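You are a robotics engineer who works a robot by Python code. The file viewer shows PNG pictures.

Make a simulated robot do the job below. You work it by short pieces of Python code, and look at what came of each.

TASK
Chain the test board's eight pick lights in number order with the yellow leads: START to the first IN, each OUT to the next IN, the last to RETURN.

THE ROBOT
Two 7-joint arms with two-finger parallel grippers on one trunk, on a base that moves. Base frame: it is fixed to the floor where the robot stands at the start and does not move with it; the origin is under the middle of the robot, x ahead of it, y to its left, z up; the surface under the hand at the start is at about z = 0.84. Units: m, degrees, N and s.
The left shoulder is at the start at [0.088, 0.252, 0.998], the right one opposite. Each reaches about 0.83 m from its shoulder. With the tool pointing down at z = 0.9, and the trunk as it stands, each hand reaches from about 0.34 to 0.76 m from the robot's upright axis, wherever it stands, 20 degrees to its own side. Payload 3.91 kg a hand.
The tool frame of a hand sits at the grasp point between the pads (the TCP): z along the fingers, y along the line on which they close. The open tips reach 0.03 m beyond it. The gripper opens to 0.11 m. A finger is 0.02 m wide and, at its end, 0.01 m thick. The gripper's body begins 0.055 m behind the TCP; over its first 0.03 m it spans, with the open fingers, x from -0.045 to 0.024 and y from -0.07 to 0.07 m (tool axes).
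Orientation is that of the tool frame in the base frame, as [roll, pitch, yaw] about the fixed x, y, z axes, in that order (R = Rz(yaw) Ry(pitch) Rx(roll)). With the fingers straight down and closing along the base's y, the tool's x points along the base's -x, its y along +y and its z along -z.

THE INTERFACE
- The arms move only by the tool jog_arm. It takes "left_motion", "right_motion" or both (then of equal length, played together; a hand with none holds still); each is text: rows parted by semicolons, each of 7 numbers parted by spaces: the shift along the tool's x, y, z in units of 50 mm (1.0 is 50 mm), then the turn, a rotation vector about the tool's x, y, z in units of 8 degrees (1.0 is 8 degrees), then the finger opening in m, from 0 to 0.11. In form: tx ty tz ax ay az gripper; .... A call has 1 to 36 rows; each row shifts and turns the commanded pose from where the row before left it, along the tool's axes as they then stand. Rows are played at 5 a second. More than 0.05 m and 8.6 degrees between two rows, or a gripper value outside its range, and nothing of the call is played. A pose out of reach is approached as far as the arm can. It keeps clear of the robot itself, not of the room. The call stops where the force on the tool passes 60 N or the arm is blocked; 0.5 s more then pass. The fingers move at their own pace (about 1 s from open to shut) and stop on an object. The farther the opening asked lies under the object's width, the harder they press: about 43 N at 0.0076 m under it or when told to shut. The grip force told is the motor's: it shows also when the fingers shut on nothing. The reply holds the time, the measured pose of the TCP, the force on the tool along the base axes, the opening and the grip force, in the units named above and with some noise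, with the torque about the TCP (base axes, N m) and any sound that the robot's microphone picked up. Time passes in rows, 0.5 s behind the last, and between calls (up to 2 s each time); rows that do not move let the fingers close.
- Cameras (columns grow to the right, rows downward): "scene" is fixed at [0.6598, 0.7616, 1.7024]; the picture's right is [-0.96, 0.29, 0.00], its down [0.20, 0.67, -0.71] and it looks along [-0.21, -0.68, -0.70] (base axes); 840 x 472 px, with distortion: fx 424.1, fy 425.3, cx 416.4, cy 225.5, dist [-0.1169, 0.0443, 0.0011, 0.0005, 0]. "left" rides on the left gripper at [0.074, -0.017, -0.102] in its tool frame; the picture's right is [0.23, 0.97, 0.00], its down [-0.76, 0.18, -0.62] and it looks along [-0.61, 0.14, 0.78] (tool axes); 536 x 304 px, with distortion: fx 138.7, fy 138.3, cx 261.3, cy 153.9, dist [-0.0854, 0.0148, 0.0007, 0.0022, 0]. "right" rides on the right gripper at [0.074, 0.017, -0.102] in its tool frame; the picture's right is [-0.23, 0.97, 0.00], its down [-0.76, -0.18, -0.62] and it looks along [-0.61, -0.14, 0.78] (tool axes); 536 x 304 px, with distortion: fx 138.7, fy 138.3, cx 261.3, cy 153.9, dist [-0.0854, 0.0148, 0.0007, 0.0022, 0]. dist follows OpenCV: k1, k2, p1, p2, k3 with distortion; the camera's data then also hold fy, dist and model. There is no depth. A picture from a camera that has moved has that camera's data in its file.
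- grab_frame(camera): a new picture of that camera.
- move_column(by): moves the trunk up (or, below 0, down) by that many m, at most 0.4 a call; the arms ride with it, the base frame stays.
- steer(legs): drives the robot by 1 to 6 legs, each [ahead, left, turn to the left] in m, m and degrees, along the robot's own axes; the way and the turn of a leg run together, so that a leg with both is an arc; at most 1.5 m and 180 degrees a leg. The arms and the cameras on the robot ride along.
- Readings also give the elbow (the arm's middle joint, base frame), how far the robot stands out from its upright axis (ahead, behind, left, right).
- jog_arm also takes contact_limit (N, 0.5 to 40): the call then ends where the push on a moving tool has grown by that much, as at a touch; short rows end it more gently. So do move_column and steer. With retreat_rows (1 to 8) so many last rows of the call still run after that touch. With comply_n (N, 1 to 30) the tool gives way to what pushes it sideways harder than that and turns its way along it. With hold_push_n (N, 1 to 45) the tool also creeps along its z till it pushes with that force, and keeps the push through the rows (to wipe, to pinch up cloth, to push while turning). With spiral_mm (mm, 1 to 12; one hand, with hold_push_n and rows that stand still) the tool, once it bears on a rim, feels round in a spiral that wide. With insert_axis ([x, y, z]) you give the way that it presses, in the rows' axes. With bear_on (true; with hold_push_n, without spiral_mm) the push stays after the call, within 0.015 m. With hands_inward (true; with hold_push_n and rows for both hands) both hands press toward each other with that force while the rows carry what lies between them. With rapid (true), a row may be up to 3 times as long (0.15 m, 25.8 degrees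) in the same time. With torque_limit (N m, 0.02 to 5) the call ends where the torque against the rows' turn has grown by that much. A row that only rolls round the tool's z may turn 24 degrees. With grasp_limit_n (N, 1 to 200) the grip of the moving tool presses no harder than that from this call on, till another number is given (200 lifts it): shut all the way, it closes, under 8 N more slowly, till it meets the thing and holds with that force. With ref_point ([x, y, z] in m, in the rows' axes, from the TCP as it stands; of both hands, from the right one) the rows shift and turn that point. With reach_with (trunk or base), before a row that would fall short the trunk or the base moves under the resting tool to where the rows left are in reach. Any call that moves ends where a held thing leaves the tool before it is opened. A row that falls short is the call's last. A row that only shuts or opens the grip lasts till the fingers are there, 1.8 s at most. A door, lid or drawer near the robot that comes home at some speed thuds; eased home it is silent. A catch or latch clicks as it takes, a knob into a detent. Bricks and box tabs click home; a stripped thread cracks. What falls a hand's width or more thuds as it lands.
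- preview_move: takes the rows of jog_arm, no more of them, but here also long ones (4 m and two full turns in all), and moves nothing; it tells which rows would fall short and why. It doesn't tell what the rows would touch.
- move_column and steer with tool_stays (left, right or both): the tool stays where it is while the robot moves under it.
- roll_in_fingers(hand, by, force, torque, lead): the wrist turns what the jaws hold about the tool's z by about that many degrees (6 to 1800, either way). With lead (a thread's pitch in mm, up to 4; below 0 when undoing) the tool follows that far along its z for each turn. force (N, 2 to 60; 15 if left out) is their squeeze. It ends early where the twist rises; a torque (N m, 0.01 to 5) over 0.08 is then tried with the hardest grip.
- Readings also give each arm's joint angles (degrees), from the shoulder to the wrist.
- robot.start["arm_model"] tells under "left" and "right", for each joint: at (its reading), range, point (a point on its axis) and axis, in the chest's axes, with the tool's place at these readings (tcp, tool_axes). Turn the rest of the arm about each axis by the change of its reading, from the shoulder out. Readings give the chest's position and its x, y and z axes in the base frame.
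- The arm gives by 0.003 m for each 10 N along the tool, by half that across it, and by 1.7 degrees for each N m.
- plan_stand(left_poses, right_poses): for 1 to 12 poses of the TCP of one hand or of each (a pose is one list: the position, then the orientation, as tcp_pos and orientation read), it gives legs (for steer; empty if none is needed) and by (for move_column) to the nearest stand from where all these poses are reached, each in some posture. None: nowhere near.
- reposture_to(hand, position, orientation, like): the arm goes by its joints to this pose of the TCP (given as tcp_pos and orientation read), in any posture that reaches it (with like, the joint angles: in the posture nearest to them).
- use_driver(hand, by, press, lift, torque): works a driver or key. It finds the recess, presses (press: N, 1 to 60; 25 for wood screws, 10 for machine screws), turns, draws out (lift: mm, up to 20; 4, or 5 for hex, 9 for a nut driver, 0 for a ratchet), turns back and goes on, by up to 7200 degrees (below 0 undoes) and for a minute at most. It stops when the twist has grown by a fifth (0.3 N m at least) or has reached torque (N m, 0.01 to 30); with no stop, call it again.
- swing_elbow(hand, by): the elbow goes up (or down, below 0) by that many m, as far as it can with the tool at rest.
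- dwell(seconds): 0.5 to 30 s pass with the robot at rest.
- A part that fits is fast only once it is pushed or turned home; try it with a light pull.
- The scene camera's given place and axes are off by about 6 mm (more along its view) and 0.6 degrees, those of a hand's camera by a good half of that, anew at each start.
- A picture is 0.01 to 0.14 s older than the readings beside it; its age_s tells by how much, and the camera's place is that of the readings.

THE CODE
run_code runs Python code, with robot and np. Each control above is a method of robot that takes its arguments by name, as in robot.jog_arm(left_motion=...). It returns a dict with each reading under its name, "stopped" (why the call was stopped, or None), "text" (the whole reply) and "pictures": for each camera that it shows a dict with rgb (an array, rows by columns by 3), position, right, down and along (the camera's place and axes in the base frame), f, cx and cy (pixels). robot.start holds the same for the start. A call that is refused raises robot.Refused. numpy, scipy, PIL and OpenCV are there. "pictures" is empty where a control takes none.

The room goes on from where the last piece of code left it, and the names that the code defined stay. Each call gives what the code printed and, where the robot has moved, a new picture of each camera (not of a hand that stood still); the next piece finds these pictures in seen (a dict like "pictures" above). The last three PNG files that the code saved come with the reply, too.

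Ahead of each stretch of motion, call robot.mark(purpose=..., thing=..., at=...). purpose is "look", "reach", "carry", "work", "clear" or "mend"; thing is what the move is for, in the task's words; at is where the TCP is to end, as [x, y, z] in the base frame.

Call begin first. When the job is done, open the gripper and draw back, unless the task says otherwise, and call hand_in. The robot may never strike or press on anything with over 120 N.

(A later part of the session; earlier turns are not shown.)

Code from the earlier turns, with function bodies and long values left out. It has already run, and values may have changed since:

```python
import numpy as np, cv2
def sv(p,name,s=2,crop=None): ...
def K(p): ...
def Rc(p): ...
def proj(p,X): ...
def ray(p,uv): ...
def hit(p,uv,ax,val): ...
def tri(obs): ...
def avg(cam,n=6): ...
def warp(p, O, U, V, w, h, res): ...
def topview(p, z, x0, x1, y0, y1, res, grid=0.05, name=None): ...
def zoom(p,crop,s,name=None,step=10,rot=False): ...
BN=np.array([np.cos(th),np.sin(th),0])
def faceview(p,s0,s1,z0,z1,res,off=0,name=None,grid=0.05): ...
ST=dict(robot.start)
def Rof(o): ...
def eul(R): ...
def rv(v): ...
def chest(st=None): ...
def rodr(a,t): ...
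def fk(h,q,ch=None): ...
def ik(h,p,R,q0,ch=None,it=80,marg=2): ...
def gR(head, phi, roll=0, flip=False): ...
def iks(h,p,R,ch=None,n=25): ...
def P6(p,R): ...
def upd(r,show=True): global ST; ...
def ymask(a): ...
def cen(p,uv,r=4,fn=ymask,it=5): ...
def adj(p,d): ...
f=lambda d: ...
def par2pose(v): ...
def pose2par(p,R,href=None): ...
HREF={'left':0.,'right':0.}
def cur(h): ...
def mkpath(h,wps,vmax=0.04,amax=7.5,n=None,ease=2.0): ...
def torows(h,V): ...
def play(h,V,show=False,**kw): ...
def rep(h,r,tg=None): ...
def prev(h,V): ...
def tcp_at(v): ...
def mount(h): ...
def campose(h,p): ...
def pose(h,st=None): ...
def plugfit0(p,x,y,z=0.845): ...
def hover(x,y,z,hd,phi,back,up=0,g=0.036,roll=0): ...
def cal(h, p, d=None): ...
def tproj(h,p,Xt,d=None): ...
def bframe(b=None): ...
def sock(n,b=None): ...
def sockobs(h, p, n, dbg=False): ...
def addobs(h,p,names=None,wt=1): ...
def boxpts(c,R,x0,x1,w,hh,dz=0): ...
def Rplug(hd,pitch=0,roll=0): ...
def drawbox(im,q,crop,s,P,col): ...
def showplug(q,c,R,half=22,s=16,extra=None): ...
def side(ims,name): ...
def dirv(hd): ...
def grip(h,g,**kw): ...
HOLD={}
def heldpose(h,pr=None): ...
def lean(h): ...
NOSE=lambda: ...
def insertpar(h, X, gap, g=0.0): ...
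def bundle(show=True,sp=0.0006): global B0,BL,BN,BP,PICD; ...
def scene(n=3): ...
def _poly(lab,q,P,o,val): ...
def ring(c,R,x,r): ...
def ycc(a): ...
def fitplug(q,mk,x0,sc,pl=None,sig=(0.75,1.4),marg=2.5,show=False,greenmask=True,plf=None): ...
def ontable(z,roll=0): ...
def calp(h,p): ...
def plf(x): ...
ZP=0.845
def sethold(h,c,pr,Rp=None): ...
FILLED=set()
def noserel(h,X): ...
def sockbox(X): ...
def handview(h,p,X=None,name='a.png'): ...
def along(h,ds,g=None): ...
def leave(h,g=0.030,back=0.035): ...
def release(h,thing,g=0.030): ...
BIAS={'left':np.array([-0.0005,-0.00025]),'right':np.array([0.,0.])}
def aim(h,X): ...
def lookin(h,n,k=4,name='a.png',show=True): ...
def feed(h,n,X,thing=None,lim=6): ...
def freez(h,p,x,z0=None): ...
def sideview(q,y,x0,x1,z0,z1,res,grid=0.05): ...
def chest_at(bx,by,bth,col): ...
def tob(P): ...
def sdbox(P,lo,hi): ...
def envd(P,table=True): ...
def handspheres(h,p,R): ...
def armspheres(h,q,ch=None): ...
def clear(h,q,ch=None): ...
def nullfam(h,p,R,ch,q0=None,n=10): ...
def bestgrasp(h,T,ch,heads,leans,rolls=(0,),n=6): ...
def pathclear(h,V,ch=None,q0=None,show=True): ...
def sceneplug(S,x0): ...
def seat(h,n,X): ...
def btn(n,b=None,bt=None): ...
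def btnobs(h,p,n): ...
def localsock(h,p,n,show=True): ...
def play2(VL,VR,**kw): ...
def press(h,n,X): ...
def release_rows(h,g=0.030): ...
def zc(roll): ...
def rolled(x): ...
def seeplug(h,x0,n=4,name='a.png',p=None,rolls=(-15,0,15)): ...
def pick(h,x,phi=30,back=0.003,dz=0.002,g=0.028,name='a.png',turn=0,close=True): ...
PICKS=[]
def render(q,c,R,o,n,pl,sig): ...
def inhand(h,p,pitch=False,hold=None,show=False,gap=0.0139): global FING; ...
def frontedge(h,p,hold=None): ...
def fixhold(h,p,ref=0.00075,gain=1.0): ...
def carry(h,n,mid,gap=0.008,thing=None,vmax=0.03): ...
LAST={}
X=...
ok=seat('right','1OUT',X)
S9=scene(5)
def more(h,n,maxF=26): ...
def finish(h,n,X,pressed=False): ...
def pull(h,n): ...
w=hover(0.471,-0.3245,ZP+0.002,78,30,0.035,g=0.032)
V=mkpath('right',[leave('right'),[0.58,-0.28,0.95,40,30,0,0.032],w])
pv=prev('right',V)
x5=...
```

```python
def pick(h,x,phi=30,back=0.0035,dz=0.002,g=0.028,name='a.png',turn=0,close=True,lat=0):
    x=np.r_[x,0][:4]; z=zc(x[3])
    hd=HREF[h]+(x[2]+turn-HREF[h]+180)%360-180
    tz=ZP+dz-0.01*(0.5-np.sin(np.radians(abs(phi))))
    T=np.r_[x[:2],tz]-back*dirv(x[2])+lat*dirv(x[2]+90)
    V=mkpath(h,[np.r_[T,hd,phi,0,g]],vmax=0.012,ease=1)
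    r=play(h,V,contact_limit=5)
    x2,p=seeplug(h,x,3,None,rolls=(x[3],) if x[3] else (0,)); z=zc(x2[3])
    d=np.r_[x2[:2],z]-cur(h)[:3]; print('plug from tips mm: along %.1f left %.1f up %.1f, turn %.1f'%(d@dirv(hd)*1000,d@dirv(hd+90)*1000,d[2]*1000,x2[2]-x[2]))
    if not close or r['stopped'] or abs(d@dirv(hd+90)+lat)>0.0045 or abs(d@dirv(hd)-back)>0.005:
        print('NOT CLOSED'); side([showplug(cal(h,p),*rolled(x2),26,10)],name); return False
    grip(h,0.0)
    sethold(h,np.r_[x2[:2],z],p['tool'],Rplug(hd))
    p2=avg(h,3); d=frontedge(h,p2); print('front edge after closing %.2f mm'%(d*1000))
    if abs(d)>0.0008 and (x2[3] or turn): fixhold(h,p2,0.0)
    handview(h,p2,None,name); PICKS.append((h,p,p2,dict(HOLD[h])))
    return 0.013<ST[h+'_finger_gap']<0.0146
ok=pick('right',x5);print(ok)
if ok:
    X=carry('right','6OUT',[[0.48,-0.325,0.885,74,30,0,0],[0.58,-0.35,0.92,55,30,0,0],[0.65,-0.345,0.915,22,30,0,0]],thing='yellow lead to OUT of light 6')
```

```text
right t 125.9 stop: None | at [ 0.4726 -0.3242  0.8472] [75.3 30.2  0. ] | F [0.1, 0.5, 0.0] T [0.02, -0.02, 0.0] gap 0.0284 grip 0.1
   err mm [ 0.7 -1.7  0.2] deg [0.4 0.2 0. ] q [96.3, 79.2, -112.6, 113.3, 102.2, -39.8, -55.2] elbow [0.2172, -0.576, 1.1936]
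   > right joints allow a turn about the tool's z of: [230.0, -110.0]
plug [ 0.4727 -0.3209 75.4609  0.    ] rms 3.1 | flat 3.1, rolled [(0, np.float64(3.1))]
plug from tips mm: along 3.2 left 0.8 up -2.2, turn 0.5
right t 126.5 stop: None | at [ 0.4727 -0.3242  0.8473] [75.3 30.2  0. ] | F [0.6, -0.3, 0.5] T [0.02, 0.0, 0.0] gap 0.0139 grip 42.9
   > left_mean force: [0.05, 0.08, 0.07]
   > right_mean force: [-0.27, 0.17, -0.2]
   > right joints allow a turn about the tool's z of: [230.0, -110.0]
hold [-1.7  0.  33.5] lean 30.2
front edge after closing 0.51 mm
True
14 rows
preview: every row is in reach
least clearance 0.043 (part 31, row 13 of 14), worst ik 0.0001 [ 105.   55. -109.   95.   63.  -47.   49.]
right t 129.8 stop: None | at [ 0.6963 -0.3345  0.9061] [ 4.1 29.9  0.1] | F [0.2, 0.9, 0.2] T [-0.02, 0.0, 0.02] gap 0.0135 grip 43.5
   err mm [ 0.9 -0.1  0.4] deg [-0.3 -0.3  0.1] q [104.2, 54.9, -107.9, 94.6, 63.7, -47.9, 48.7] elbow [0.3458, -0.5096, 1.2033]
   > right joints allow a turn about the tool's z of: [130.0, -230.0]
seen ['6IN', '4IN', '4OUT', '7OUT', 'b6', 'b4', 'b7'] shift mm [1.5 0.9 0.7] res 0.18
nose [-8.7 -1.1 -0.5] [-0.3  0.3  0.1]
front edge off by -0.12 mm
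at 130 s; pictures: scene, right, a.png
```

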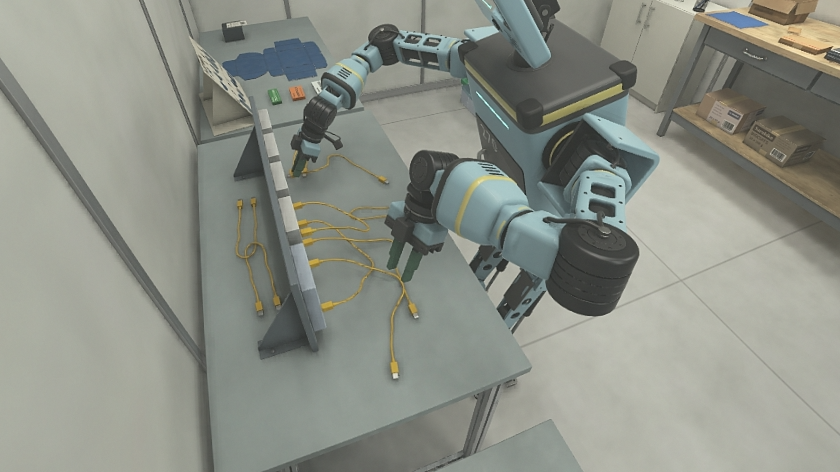

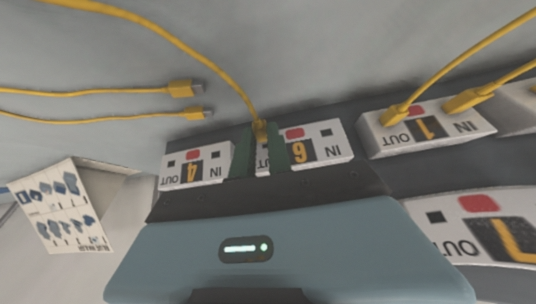

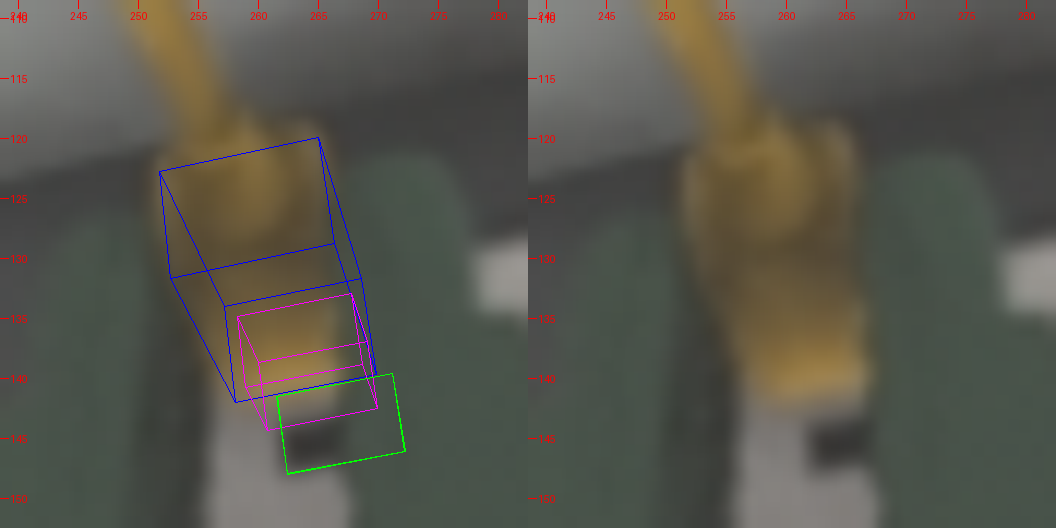

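```python
ok=seat('right','6OUT',X);print(ok)
S10=scene(5);topview(S10,0.845,0.28,0.78,-0.7,0.1,0.0007,name='b.png')
```

```text
right t 131.4 stop: stopped in row 5 (right hand): the force on the tool changed by as much as was asked; the commanded pose now lies on the row's line, as far along as the tool got | at [ 0.7072 -0.3313  0.9055] [ 4.5 30.6 -0.1] | F [3.5, 0.0, -0.3] T [0.0, -0.11, 0.02] gap 0.0135 grip 43.0
   err mm [-2.7  1.1 -1. ] deg [ 0.2  0.4 -0.1] q [103.7, 53.6, -107.4, 92.6, 63.7, -47.1, 47.7] elbow [0.3508, -0.5002, 1.2023]
   > right joints allow a turn about the tool's z of: [130.0, -230.0]
   > stopped in row 5 (right hand): the force on the tool changed by as much as was asked; the commanded pose now lies on the row's line, as far along as the tool got
nose [1.9 0.3 0.1] [ 0.2 -0.4 -0.1]
NOT IN
False
at 131 s; pictures: scene, right, a.png, b.png
```

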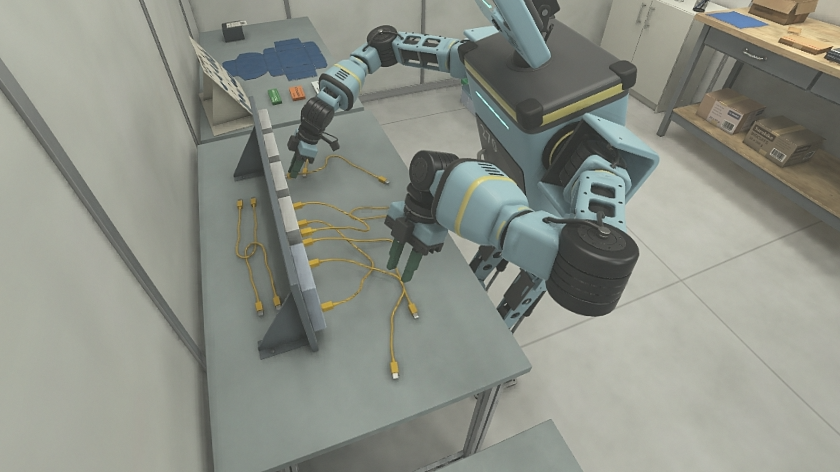

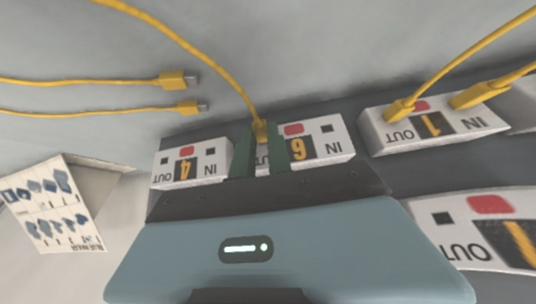

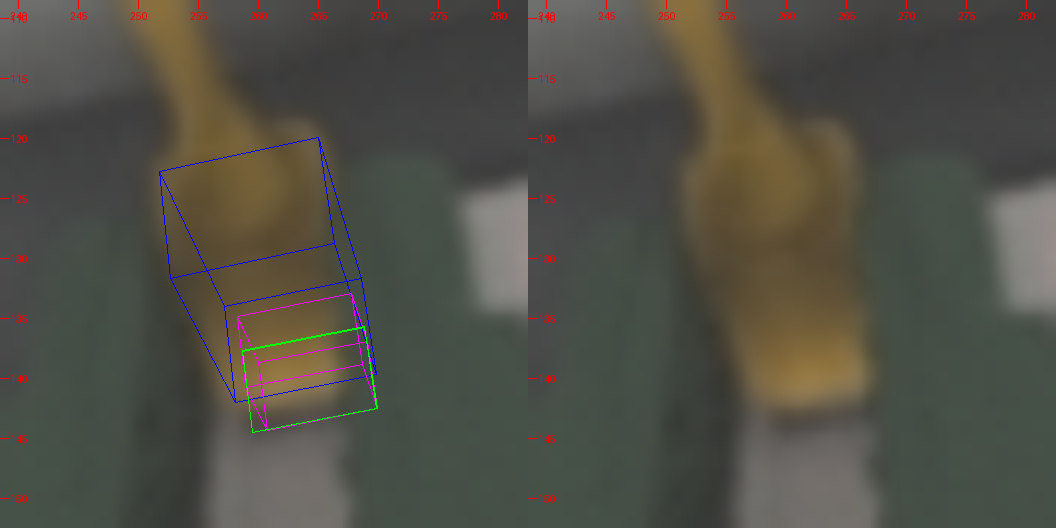

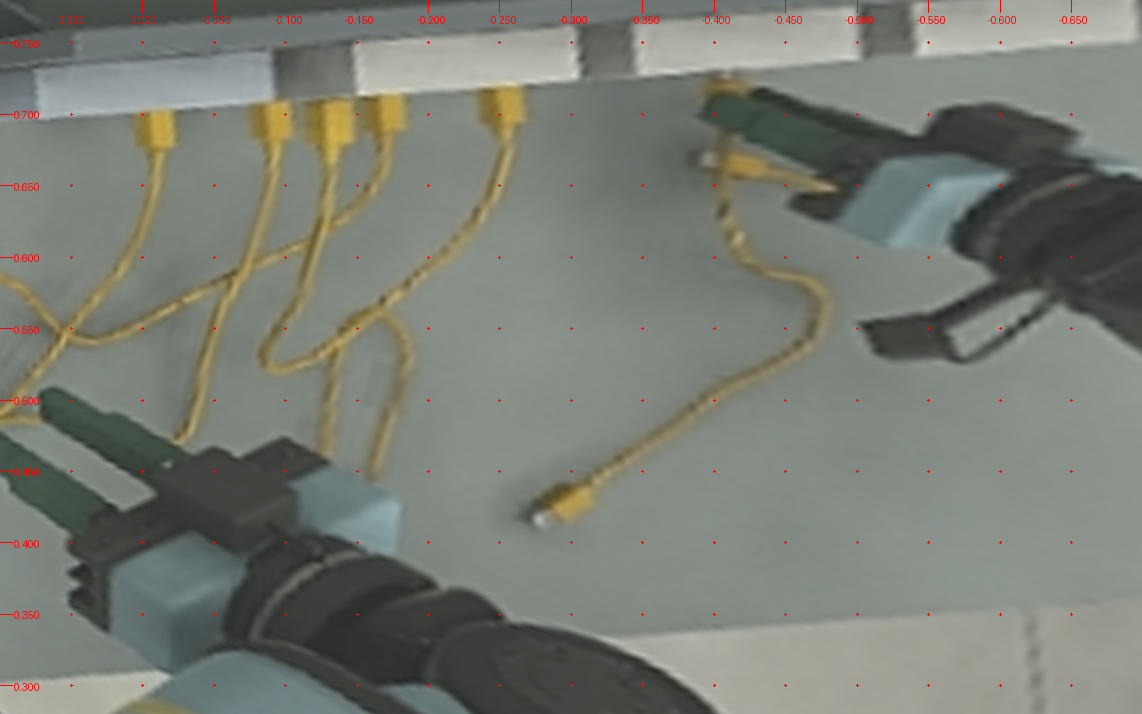

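```python
def feed(h,n,X,thing=None,lim=11):
    robot.mark(purpose='work',thing=thing or 'yellow lead into '+n,at=tcp_at(insertpar(h,sock(n),-0.0115)))
    g0=-noserel(h,X)[0][0]/1000
    gs=[g for g in (0.008,0.0045,0.002) if g<g0-0.0015]+[0.0,-0.002,-0.004,-0.0065]
    r=play(h,np.array([insertpar(h,aim(h,X),g) for g in gs]),contact_limit=lim)
    X,p=lookin(h,n,2,show=False); return X,noserel(h,aim(h,X))[0][0],r
def seat(h,n,X):
    X,d,r=feed(h,n,X)
    if d<3.0 and not (r['stopped'] and np.array(r[h+'_contact_force'])@BN>2): print('NOT IN'); return False
    return finish(h,n,X)
X,p=lookin('right','6OUT',2,name=None)
print(finish('right','6OUT',X))
S10=scene(5)
```

```text
seen ['6IN', '4IN', '4OUT', '7OUT', 'b6', 'b4'] shift mm [ 2.   2.1 -0.1] res 0.11
nose [1.9 0.3 0.1] [ 0.2 -0.4 -0.1]
right t 133.0 stop: None | at [ 0.7159 -0.3311  0.9067] [ 4.5 29.7 -0.1] | F [-13.6, -0.3, 3.4] T [0.0, 0.23, -0.03] gap 0.0135 grip 43.2
   err mm [-7.9 -1.   1.2] deg [ 0.  -0.9  0. ] q [103.5, 51.7, -106.8, 89.1, 66.7, -47.6, 44.8] elbow [0.3619, -0.4944, 1.1986]
   > right joints allow a turn about the tool's z of: [130.0, -230.0]
   > heard: snap
nose [10.4  0.2  0.1] [ 0.2  0.5 -0.1]
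right t 133.7 stop: None | at [ 0.7162 -0.3322  0.9071] [ 4.5 30.6 -0.1] | F [3.7, -0.2, 0.1] T [-0.04, -0.11, -0.01] gap 0.0135 grip 43.0
   err mm [ 8.6 -0.5  0.4] deg [-0.1  0.9 -0. ] q [103.3, 52.5, -106.7, 90.5, 64.7, -47.3, 46.4] elbow [0.3578, -0.4993, 1.1997]
   > right joints allow a turn about the tool's z of: [130.0, -230.0]
nose [10.3  0.2  0.2] [ 0.1 -0.4 -0.1]
pull 3.7 N, depth 10.4 -> 10.3
True
at 134 s; pictures: scene, right, a.png
```

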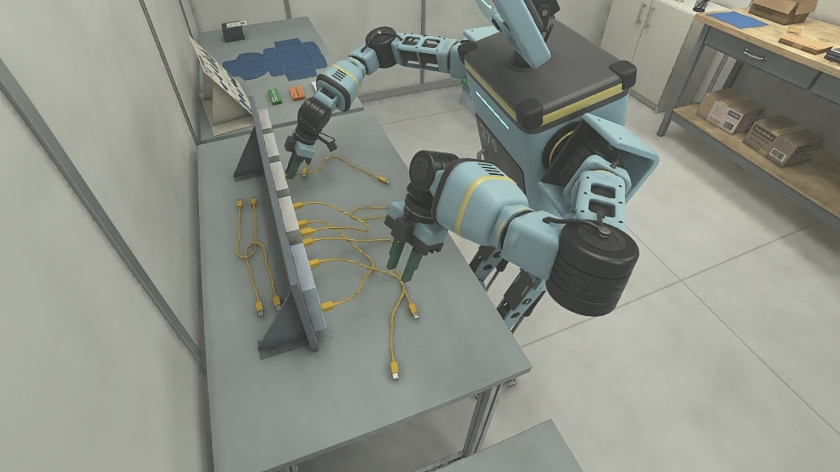

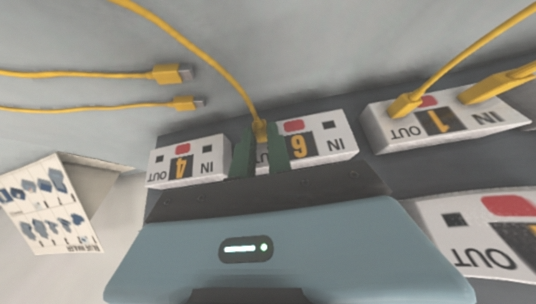

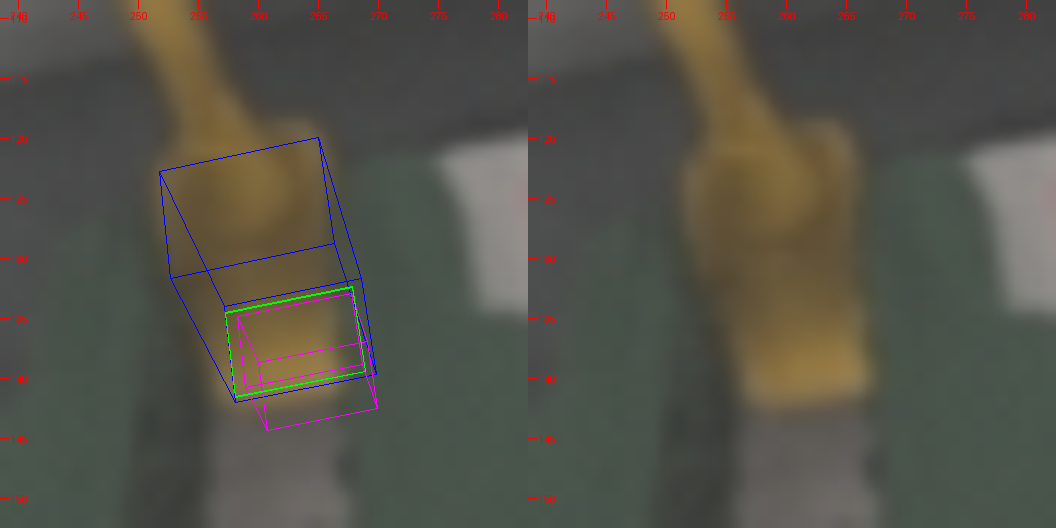

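```python
r=release('right','yellow lead in OUT of light 6')
w=hover(0.343,-0.108,ZP+0.002,170,30,0.04,g=0.024)
V=mkpath('right',[leave('right'),[0.55,-0.28,0.98,60,27,0,0.03],[0.42,-0.16,0.95,135,27,0,0.026],w]);print(len(V));pv=prev('right',V);pathclear('right',V)
if 'every row' in pv['text']:
    robot.mark(purpose='reach',thing='yellow lead for light 5 to light 6',at=tcp_at([0.343,-0.108,0.847,170,30,0]))
    r=play('right',V)
    p=avg('right',6);q=cal('right',p)
    topview(q,0.8504,0.31,0.40,-0.165,-0.075,0.00012,grid=0.01,name='a.png');zoom(p,(220,85,310,150),10,'b.png')
```

```text
right t 134.3 stop: None | at [ 0.7146 -0.3325  0.9069] [ 4.5 30.5 -0. ] | F [0.1, -0.9, 1.0] T [-0.03, 0.03, 0.0] gap 0.0297 grip 0.0
   err mm [-3.  -0.5 -0.2] deg [ 0.  -0.1  0. ] q [103.1, 52.3, -106.6, 90.3, 64.8, -47.2, 46.3] elbow [0.356, -0.4999, 1.2001]
   > right joints allow a turn about the tool's z of: [130.0, -230.0]
26
preview: every row is in reach
least clearance 0.028 (part 31, row 0 of 26), worst ik 0.0001 [  99.   35. -108.  117.  105.  -72.  -94.]
right t 139.9 stop: None | at [ 0.362  -0.1112  0.8783] [170.   30.    0.2] | F [0.1, -0.2, 0.3] T [-0.01, -0.01, 0.02] gap 0.0235 grip 0.1
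   err mm [-0.7  0.3 -3.4] deg [0.  0.  0.2] q [98.1, 34.5, -108.1, 116.3, 104.7, -72.7, -94.1] elbow [0.419, -0.4153, 1.1702]
   > right joints allow a turn about the tool's z of: [290.0, -80.0]
at 140 s; pictures: scene, right, a.png, b.png
```

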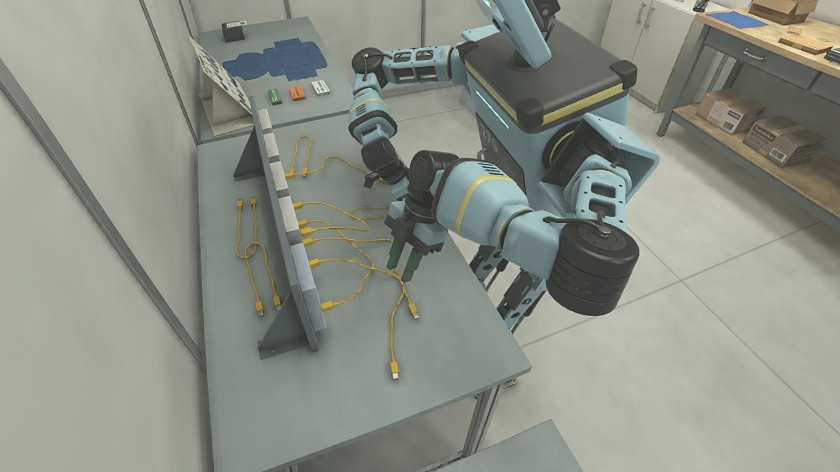

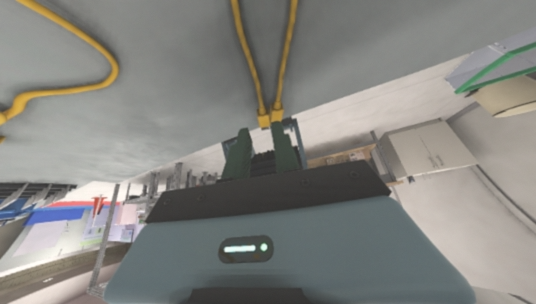

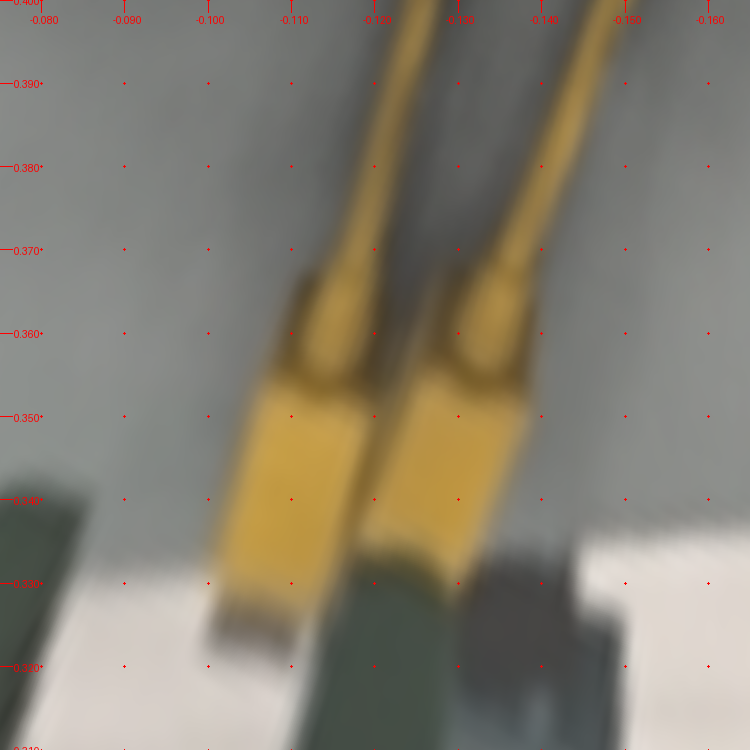

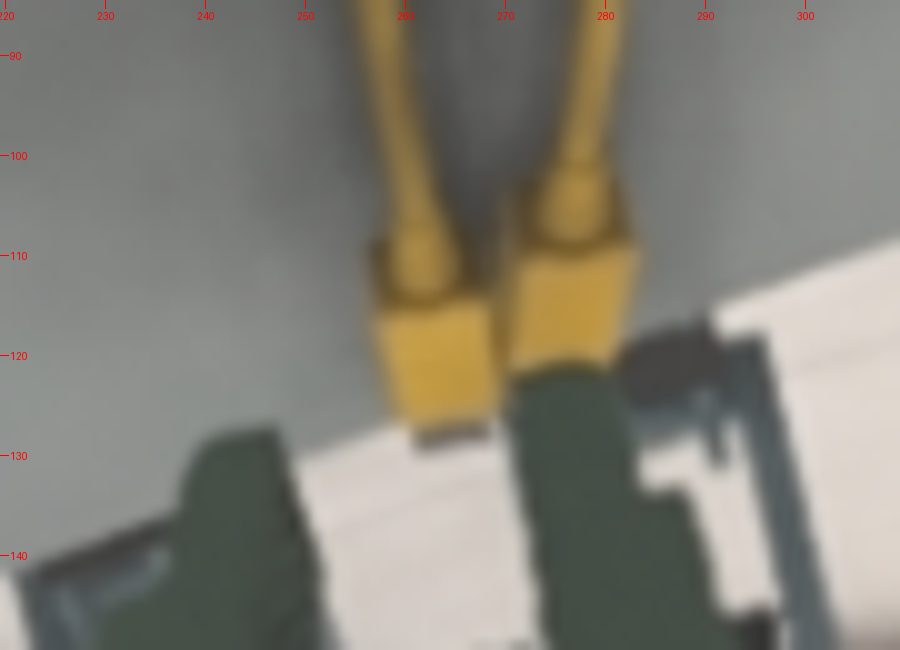

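```python
x3,e=fitplug(q,ontable(ZP),[0.340,-0.110,166],[.001,.001,3],sig=(0.65,1.2),marg=1.2);print(x3,e)
T=np.r_[x3[:2],ZP+0.0008]-0.029*dirv(x3[2])
V=mkpath('right',[np.r_[T+[0,0,0.014],x3[2],30,0,0.010],np.r_[T,x3[2],30,0,0.010]],vmax=0.010,ease=1)
r=play('right',V,contact_limit=4)
p=avg('right',3);a=zoom(p,(225,95,305,160),8)
if not r['stopped']:
    robot.mark(purpose='mend',thing='plugs of the yellow lead that lie together',at=tcp_at(V[-1]))
    r=grip('right',0.046)
    p=avg('right',4);b=zoom(p,(225,95,305,160),8);side([a,b],'b.png')
    topview(cal('right',p),0.8504,0.31,0.40,-0.175,-0.085,0.00012,grid=0.01,name='a.png')
```

```text
[  0.3405  -0.1101 166.0533] 6.1439900638646
right t 141.9 stop: None | at [ 0.3694 -0.1175  0.8499] [166.1  30.1  -0.1] | F [0.2, -1.0, 0.6] T [-0.04, 0.06, -0.02] gap 0.0102 grip 0.0
   err mm [ 0.7 -0.3  4.1] deg [ 0.   0.1 -0.1] q [95.6, 35.6, -110.2, 113.4, 102.5, -69.0, -94.8] elbow [0.4101, -0.4233, 1.1571]
   > right joints allow a turn about the tool's z of: [280.0, -80.0]
right t 143.0 stop: None | at [ 0.3692 -0.1174  0.8495] [166.   30.1  -0.2] | F [0.0, -0.3, 0.2] T [0.01, -0.02, 0.04] gap 0.0461 grip 0.1
   > left_mean force: [0.16, -0.18, -0.06]
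   > right_mean force: [0.06, -0.04, 0.0]
   > right joints allow a turn about the tool's z of: [280.0, -80.0]
at 143 s; pictures: scene, right, b.png, a.png
```

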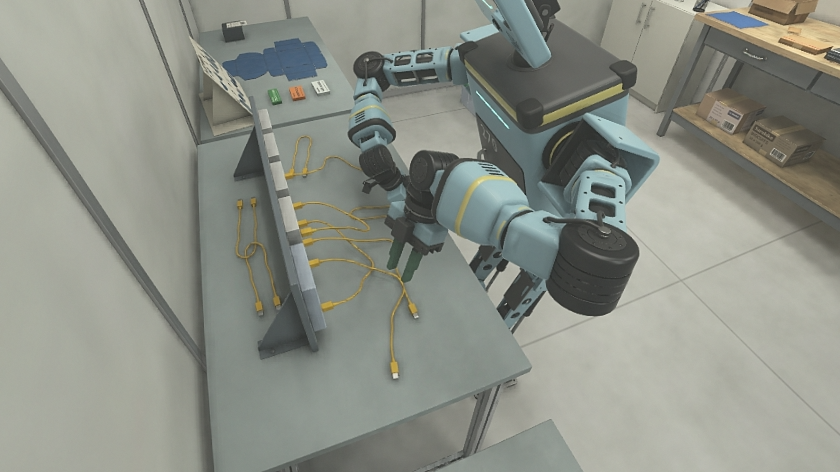

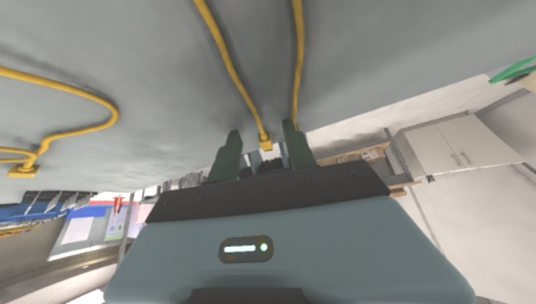

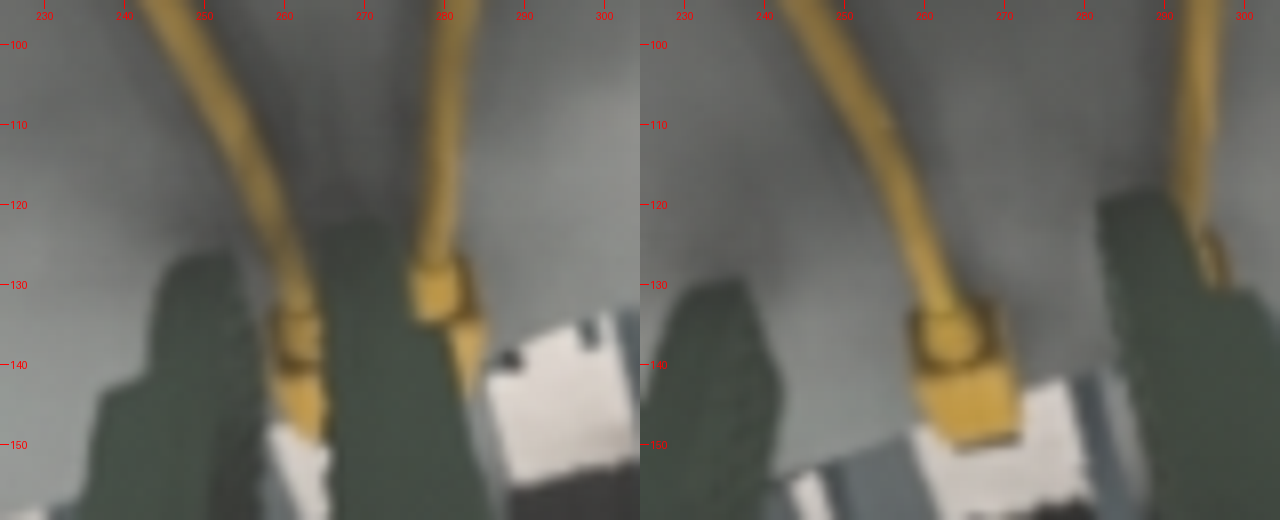

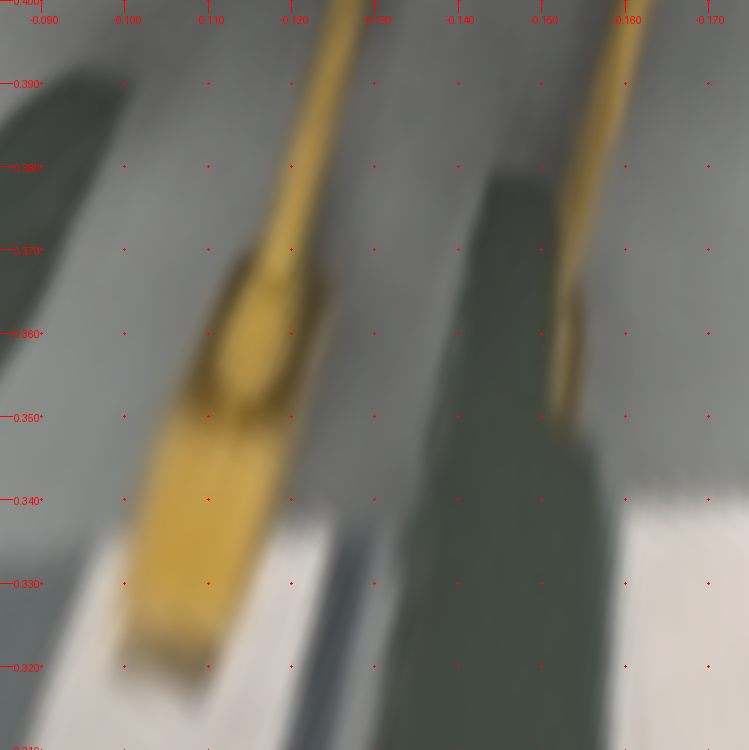

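```python
robot.mark(purpose='reach',thing='yellow lead for light 5 to light 6',at=tcp_at([0.343,-0.111,0.847,166,30,0]))
r=grip('right',0.021)
p=avg('right',4);zoom(p,(235,105,315,165),10,'b.png');q=cal('right',p)
topview(q,0.8504,0.31,0.40,-0.175,-0.085,0.00012,grid=0.01,name='a.png')
x3,e=fitplug(q,ontable(ZP),[0.338,-0.109,166],[.001,.001,3],sig=(0.65,1.2));print(x3,e)
```

```text
right t 143.6 stop: None | at [ 0.3692 -0.1175  0.8495] [166.   30.1  -0.2] | F [0.5, -0.1, -0.3] T [0.0, -0.01, 0.02] gap 0.021 grip 0.0
   > left_mean force: [0.21, 0.0, 0.09]
   > right_mean force: [0.04, -0.06, 0.11]
   > right joints allow a turn about the tool's z of: [280.0, -80.0]
[  0.3368  -0.1089 164.9522] 6.367255630637174
at 144 s; pictures: scene, right, b.png, a.png
```

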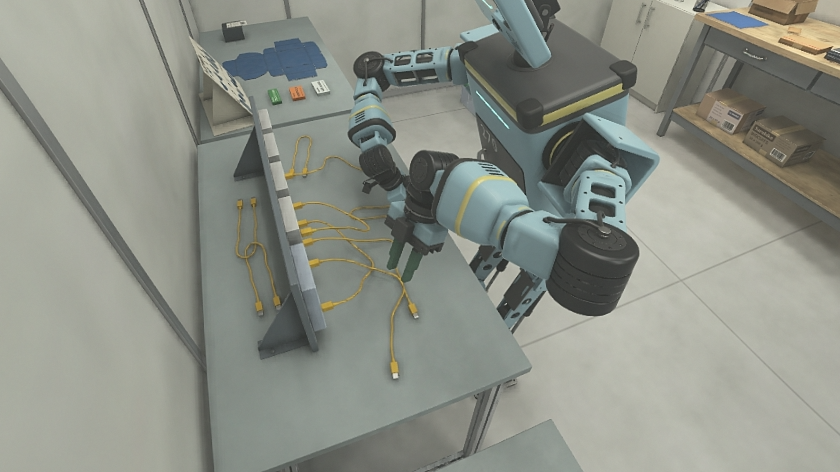

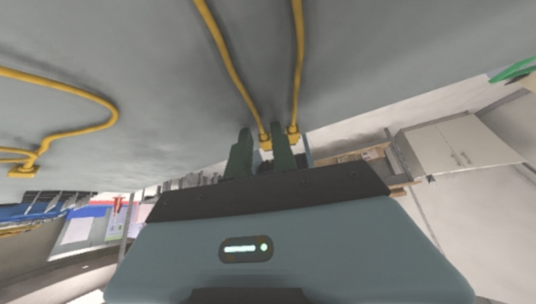

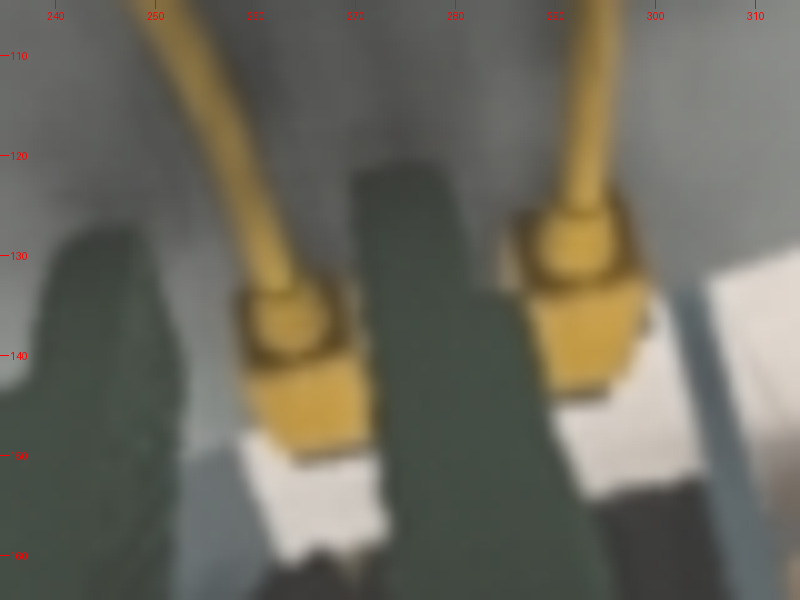

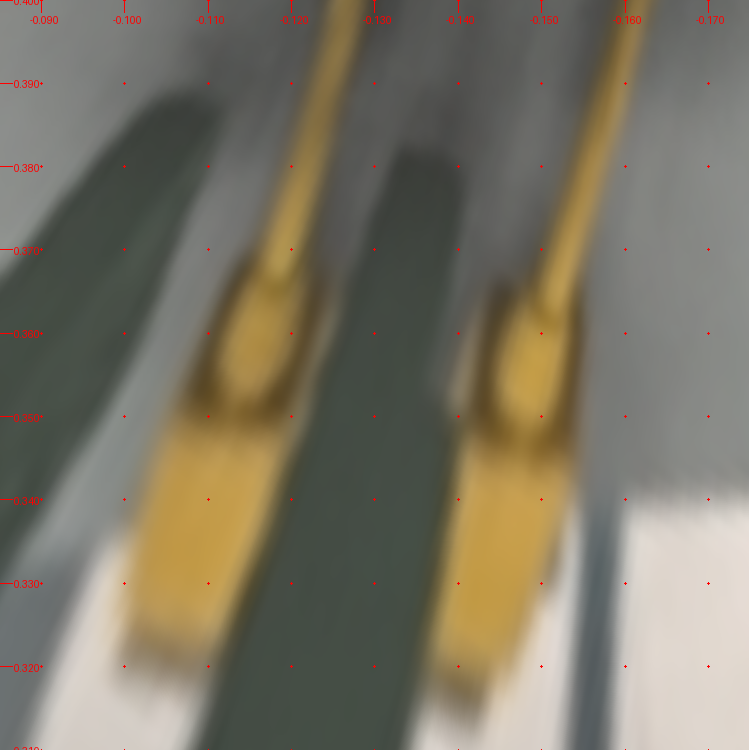

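```python
ok=pick('right',x3,g=0.021,dz=0.003,back=0.0045);print(ok)
if ok:
    X=carry('right','6IN',[[0.37,-0.114,0.885,163,30,0,0],[0.45,-0.11,0.96,130,30,0,0],[0.545,-0.18,0.995,80,30,0,0],[0.625,-0.25,0.96,28,30,0,0]],thing='yellow lead to IN of light 6')
    S11=scene(5);topview(S11,0.845,0.28,0.78,-0.7,0.1,0.0007,name='b.png')
```

```text
right t 145.2 stop: None | at [ 0.3421 -0.1088  0.8467] [165.   30.   -0.2] | F [0.9, -0.2, -0.3] T [0.0, -0.01, 0.0] gap 0.021 grip 0.0
   err mm [ 1.   1.3 -1.3] deg [ 0.1  0.  -0.2] q [94.3, 35.7, -110.9, 118.2, 99.1, -66.7, -88.8] elbow [0.4123, -0.4236, 1.1468]
   > right joints allow a turn about the tool's z of: [280.0, -80.0]
plug [  0.3393  -0.1081 165.0978   0.    ] rms 6.5 | flat 6.5, rolled [(0, np.float64(6.5))]
plug from tips mm: along 2.9 left 0.0 up -1.7, turn 0.1
right t 145.7 stop: None | at [ 0.3421 -0.1088  0.8468] [165.   30.   -0.2] | F [-0.3, -0.4, -0.2] T [0.06, 0.01, -0.04] gap 0.0138 grip 42.6
   > left_mean force: [-0.12, 0.04, 0.03]
   > right_mean force: [0.06, -0.21, -0.41]
   > right joints allow a turn about the tool's z of: [280.0, -80.0]
hold [-1.6  0.  33. ] lean 30.0
front edge after closing 1.40 mm
True
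26 rows
preview: every row is in reach
least clearance 0.042 (part 31, row 25 of 26), worst ik 0.0001 [ 105.   47. -109.   98.   58.  -52.   62.]
right t 151.3 stop: None | at [ 0.6896 -0.2596  0.9043] [ 4.2 29.9 -0.4] | F [0.9, 0.3, -0.4] T [0.05, 0.01, -0.02] gap 0.0138 grip 43.2
   err mm [-0.3 -0.9 -1. ] deg [-0.2 -0.2 -0.4] q [104.9, 47.1, -109.0, 98.6, 57.6, -53.0, 61.9] elbow [0.3835, -0.4784, 1.2038]
   > right joints allow a turn about the tool's z of: [120.0, -250.0]
seen ['4IN', '4OUT', '7IN', 'b4'] shift mm [ 1.4  0.7 -0.7] res 0.03
nose [-9.9 -1.5 -0.4] [-0.2  0.2 -0.4]
front edge off by 0.29 mm
at 151 s; pictures: scene, right, a.png, b.png
```

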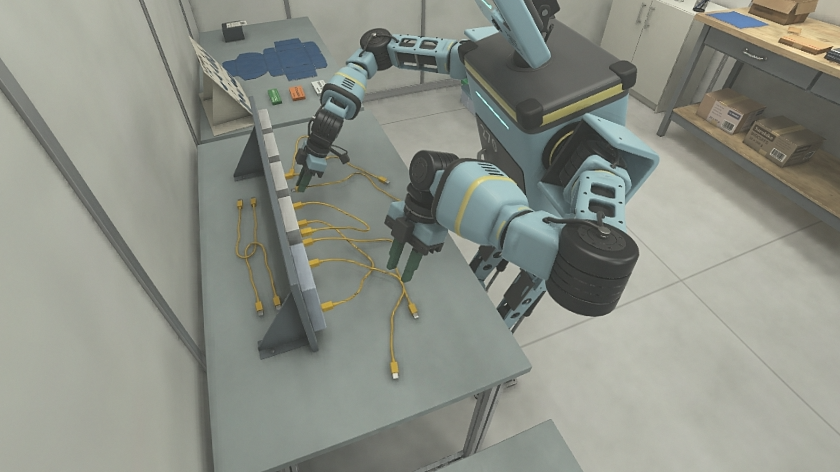

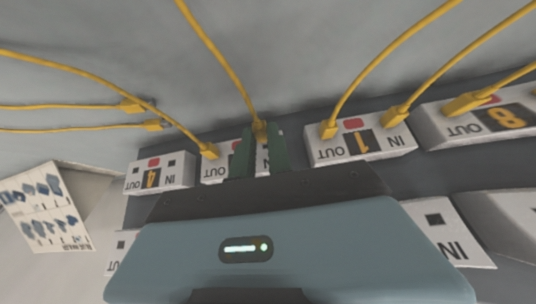

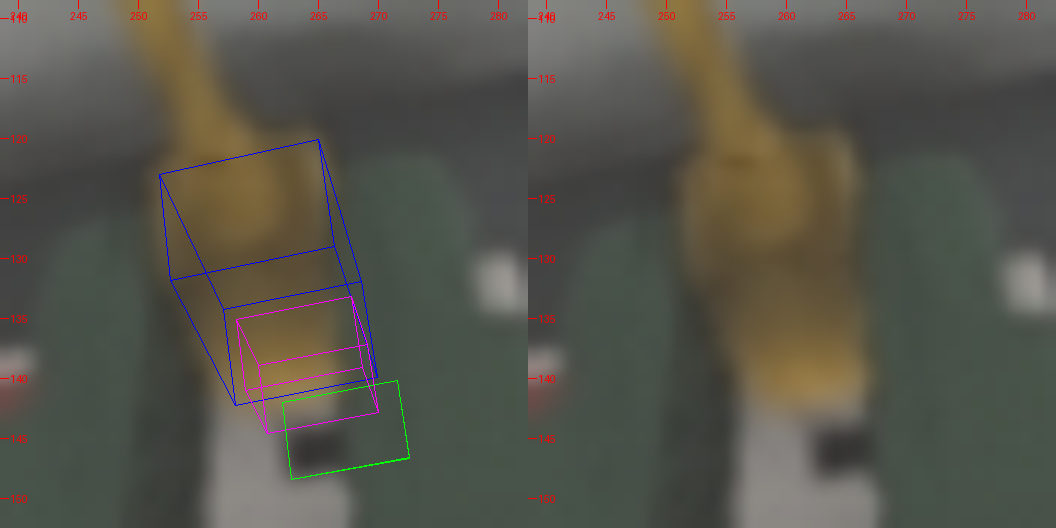

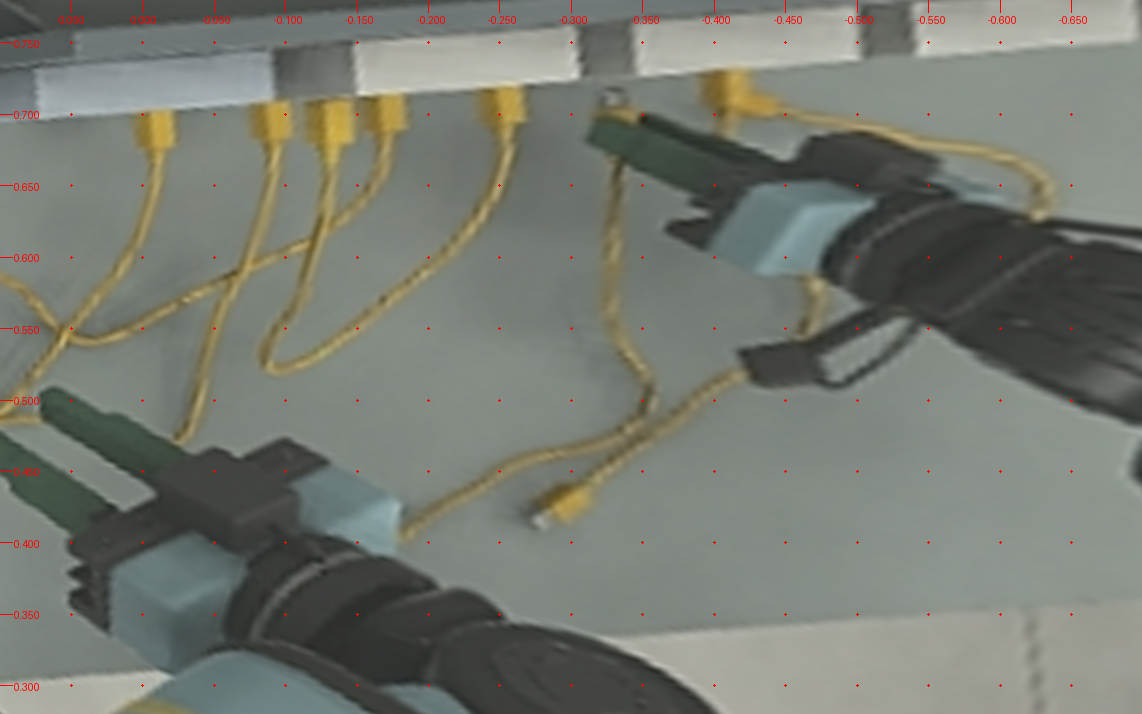

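```python
ok=seat('right','6IN',X);print(ok)
```

```text
right t 153.2 stop: None | at [ 0.7048 -0.2565  0.907 ] [ 4.2 29.9  0. ] | F [-3.0, -0.9, -0.4] T [0.0, 0.1, 0.01] gap 0.0138 grip 42.8
   err mm [-1.   0.5  2.4] deg [-0.1 -0.1  0. ] q [104.4, 45.3, -108.2, 94.9, 59.6, -52.0, 59.5] elbow [0.3884, -0.4664, 1.1995]
   > right joints allow a turn about the tool's z of: [120.0, -250.0]
nose [ 4.4 -0.5 -0.1] [-0.1  0.1  0. ]
right t 154.6 stop: None | at [ 0.7122 -0.2561  0.9059] [ 4.2 29.3 -0. ] | F [-17.9, -2.3, 3.9] T [-0.03, 0.26, -0.01] gap 0.0138 grip 42.8
   err mm [-6.6 -0.7 -1.1] deg [-0.1 -0.6 -0. ] q [104.2, 43.9, -107.8, 92.0, 61.8, -52.0, 57.3] elbow [0.3895, -0.4641, 1.201]
   > right joints allow a turn about the tool's z of: [190.0, -240.0]
   > heard: snap
nose [11.4 -0.  -0.3] [-0.2  0.7 -0. ]
right t 155.3 stop: None | at [ 0.7119 -0.2567  0.9054] [ 4.2 30.3  0. ] | F [4.8, 0.4, -1.9] T [0.02, -0.02, 0.01] gap 0.0138 grip 42.9
   err mm [10.   0.2 -0.5] deg [0.1 1.  0. ] q [103.9, 44.8, -107.6, 93.7, 59.6, -51.8, 58.9] elbow [0.3903, -0.466, 1.2013]
   > right joints allow a turn about the tool's z of: [120.0, -250.0]
nose [11.6 -0.2 -0.1] [-0.1 -0.3  0. ]
pull 4.8 N, depth 11.4 -> 11.6
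True
at 155 s; pictures: scene, right, a.png
```

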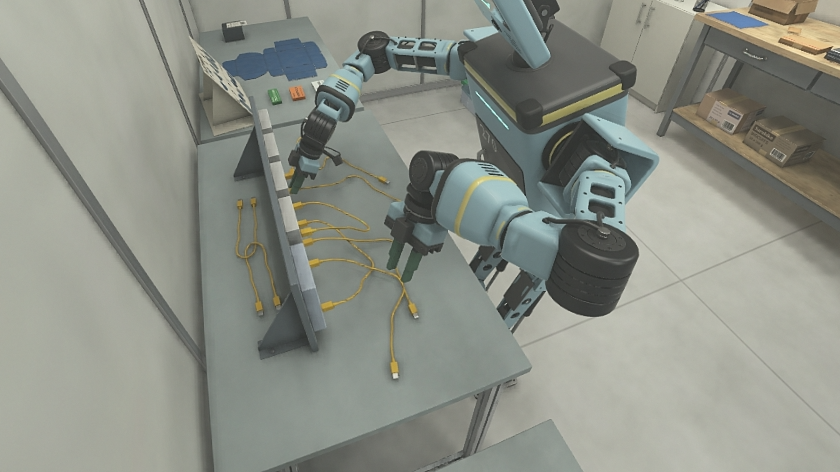

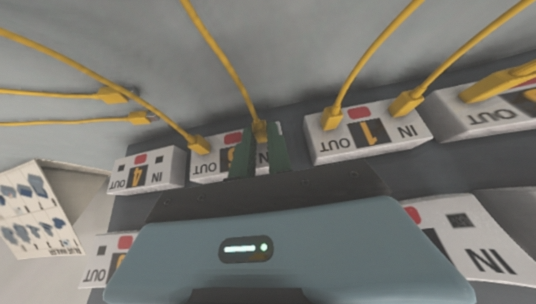

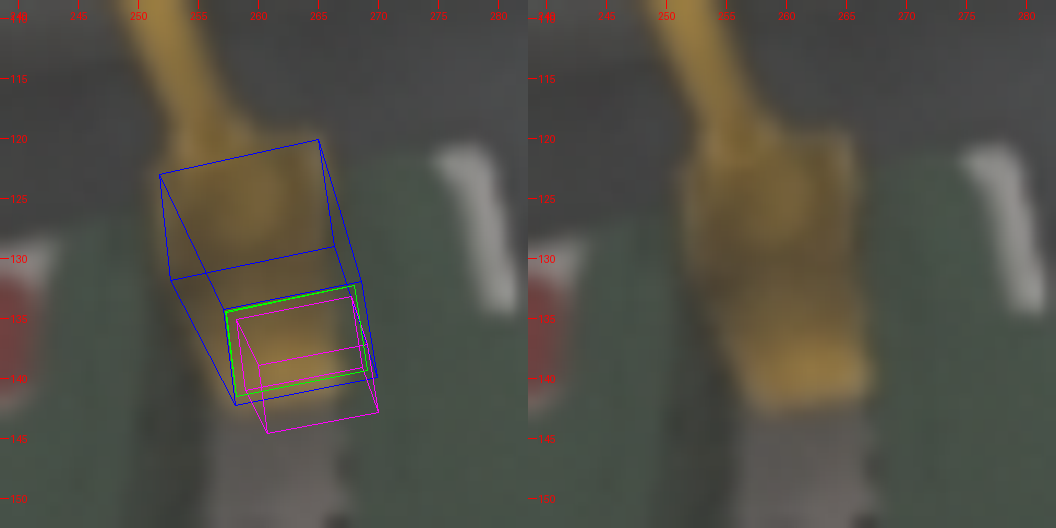

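```python
r=release('right','yellow lead in IN of light 6')
w=hover(0.666,-0.4195,ZP+0.002,72,30,0.035,g=0.032)
V=mkpath('right',[leave('right'),[0.62,-0.36,0.96,35,30,0,0.03],[0.645,-0.44,0.915,66,30,0,0.032],w]);print(len(V));pv=prev('right',V);o,_=pathclear('right',np.r_[V,[hover(0.666,-0.4195,ZP+0.002,72,30,0.0)]]);print(np.round(o[:,0],3))
if 'every row' in pv['text']:
    robot.mark(purpose='reach',thing='yellow lead for light 2 to light 3',at=tcp_at([0.666,-0.4195,0.847,72,30,0]))
    r=play('right',V)
    x6,p=seeplug('right',[0.666,-0.4195,80])
```

```text
right t 155.8 stop: None | at [ 0.7119 -0.2578  0.9058] [ 4.2 30.4  0. ] | F [-0.8, 1.1, -0.2] T [0.02, 0.02, 0.0] gap 0.0297 grip 0.0
   err mm [-2.  -1.2  0.4] deg [ 0.  0. -0.] q [103.8, 44.7, -107.5, 93.5, 59.6, -51.7, 58.8] elbow [0.3903, -0.466, 1.2013]
   > right joints allow a turn about the tool's z of: [120.0, -240.0]
13
preview: every row is in reach
least clearance 0.017 (part 11, row 13 of 14), worst ik 0.0002 [  93.   53. -103.   55.  130.  -60.  -86.]
[0.025 0.041 0.068 0.086 0.099 0.103 0.097 0.087 0.075 0.06  0.043 0.028 0.023 0.017]
right t 159.0 stop: None | at [ 0.6596 -0.4339  0.8761] [72.2 30.3  0.4] | F [0.0, -0.2, 0.1] T [-0.01, 0.01, -0.03] gap 0.0319 grip 0.0
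   err mm [-1.   2.2 -1.2] deg [0.2 0.3 0.4] q [94.3, 55.9, -100.8, 56.5, 128.6, -63.4, -85.5] elbow [0.3394, -0.5108, 1.1738]
   > right joints allow a turn about the tool's z of: [270.0, -90.0]
plug [ 0.6684 -0.4142 78.5656  0.    ] rms 3.2 | flat 3.2, rolled [(0, np.float64(3.1)), (0, np.float64(3.2)), (0, np.float64(3.3))]
at 159 s; pictures: scene, right, a.png
```

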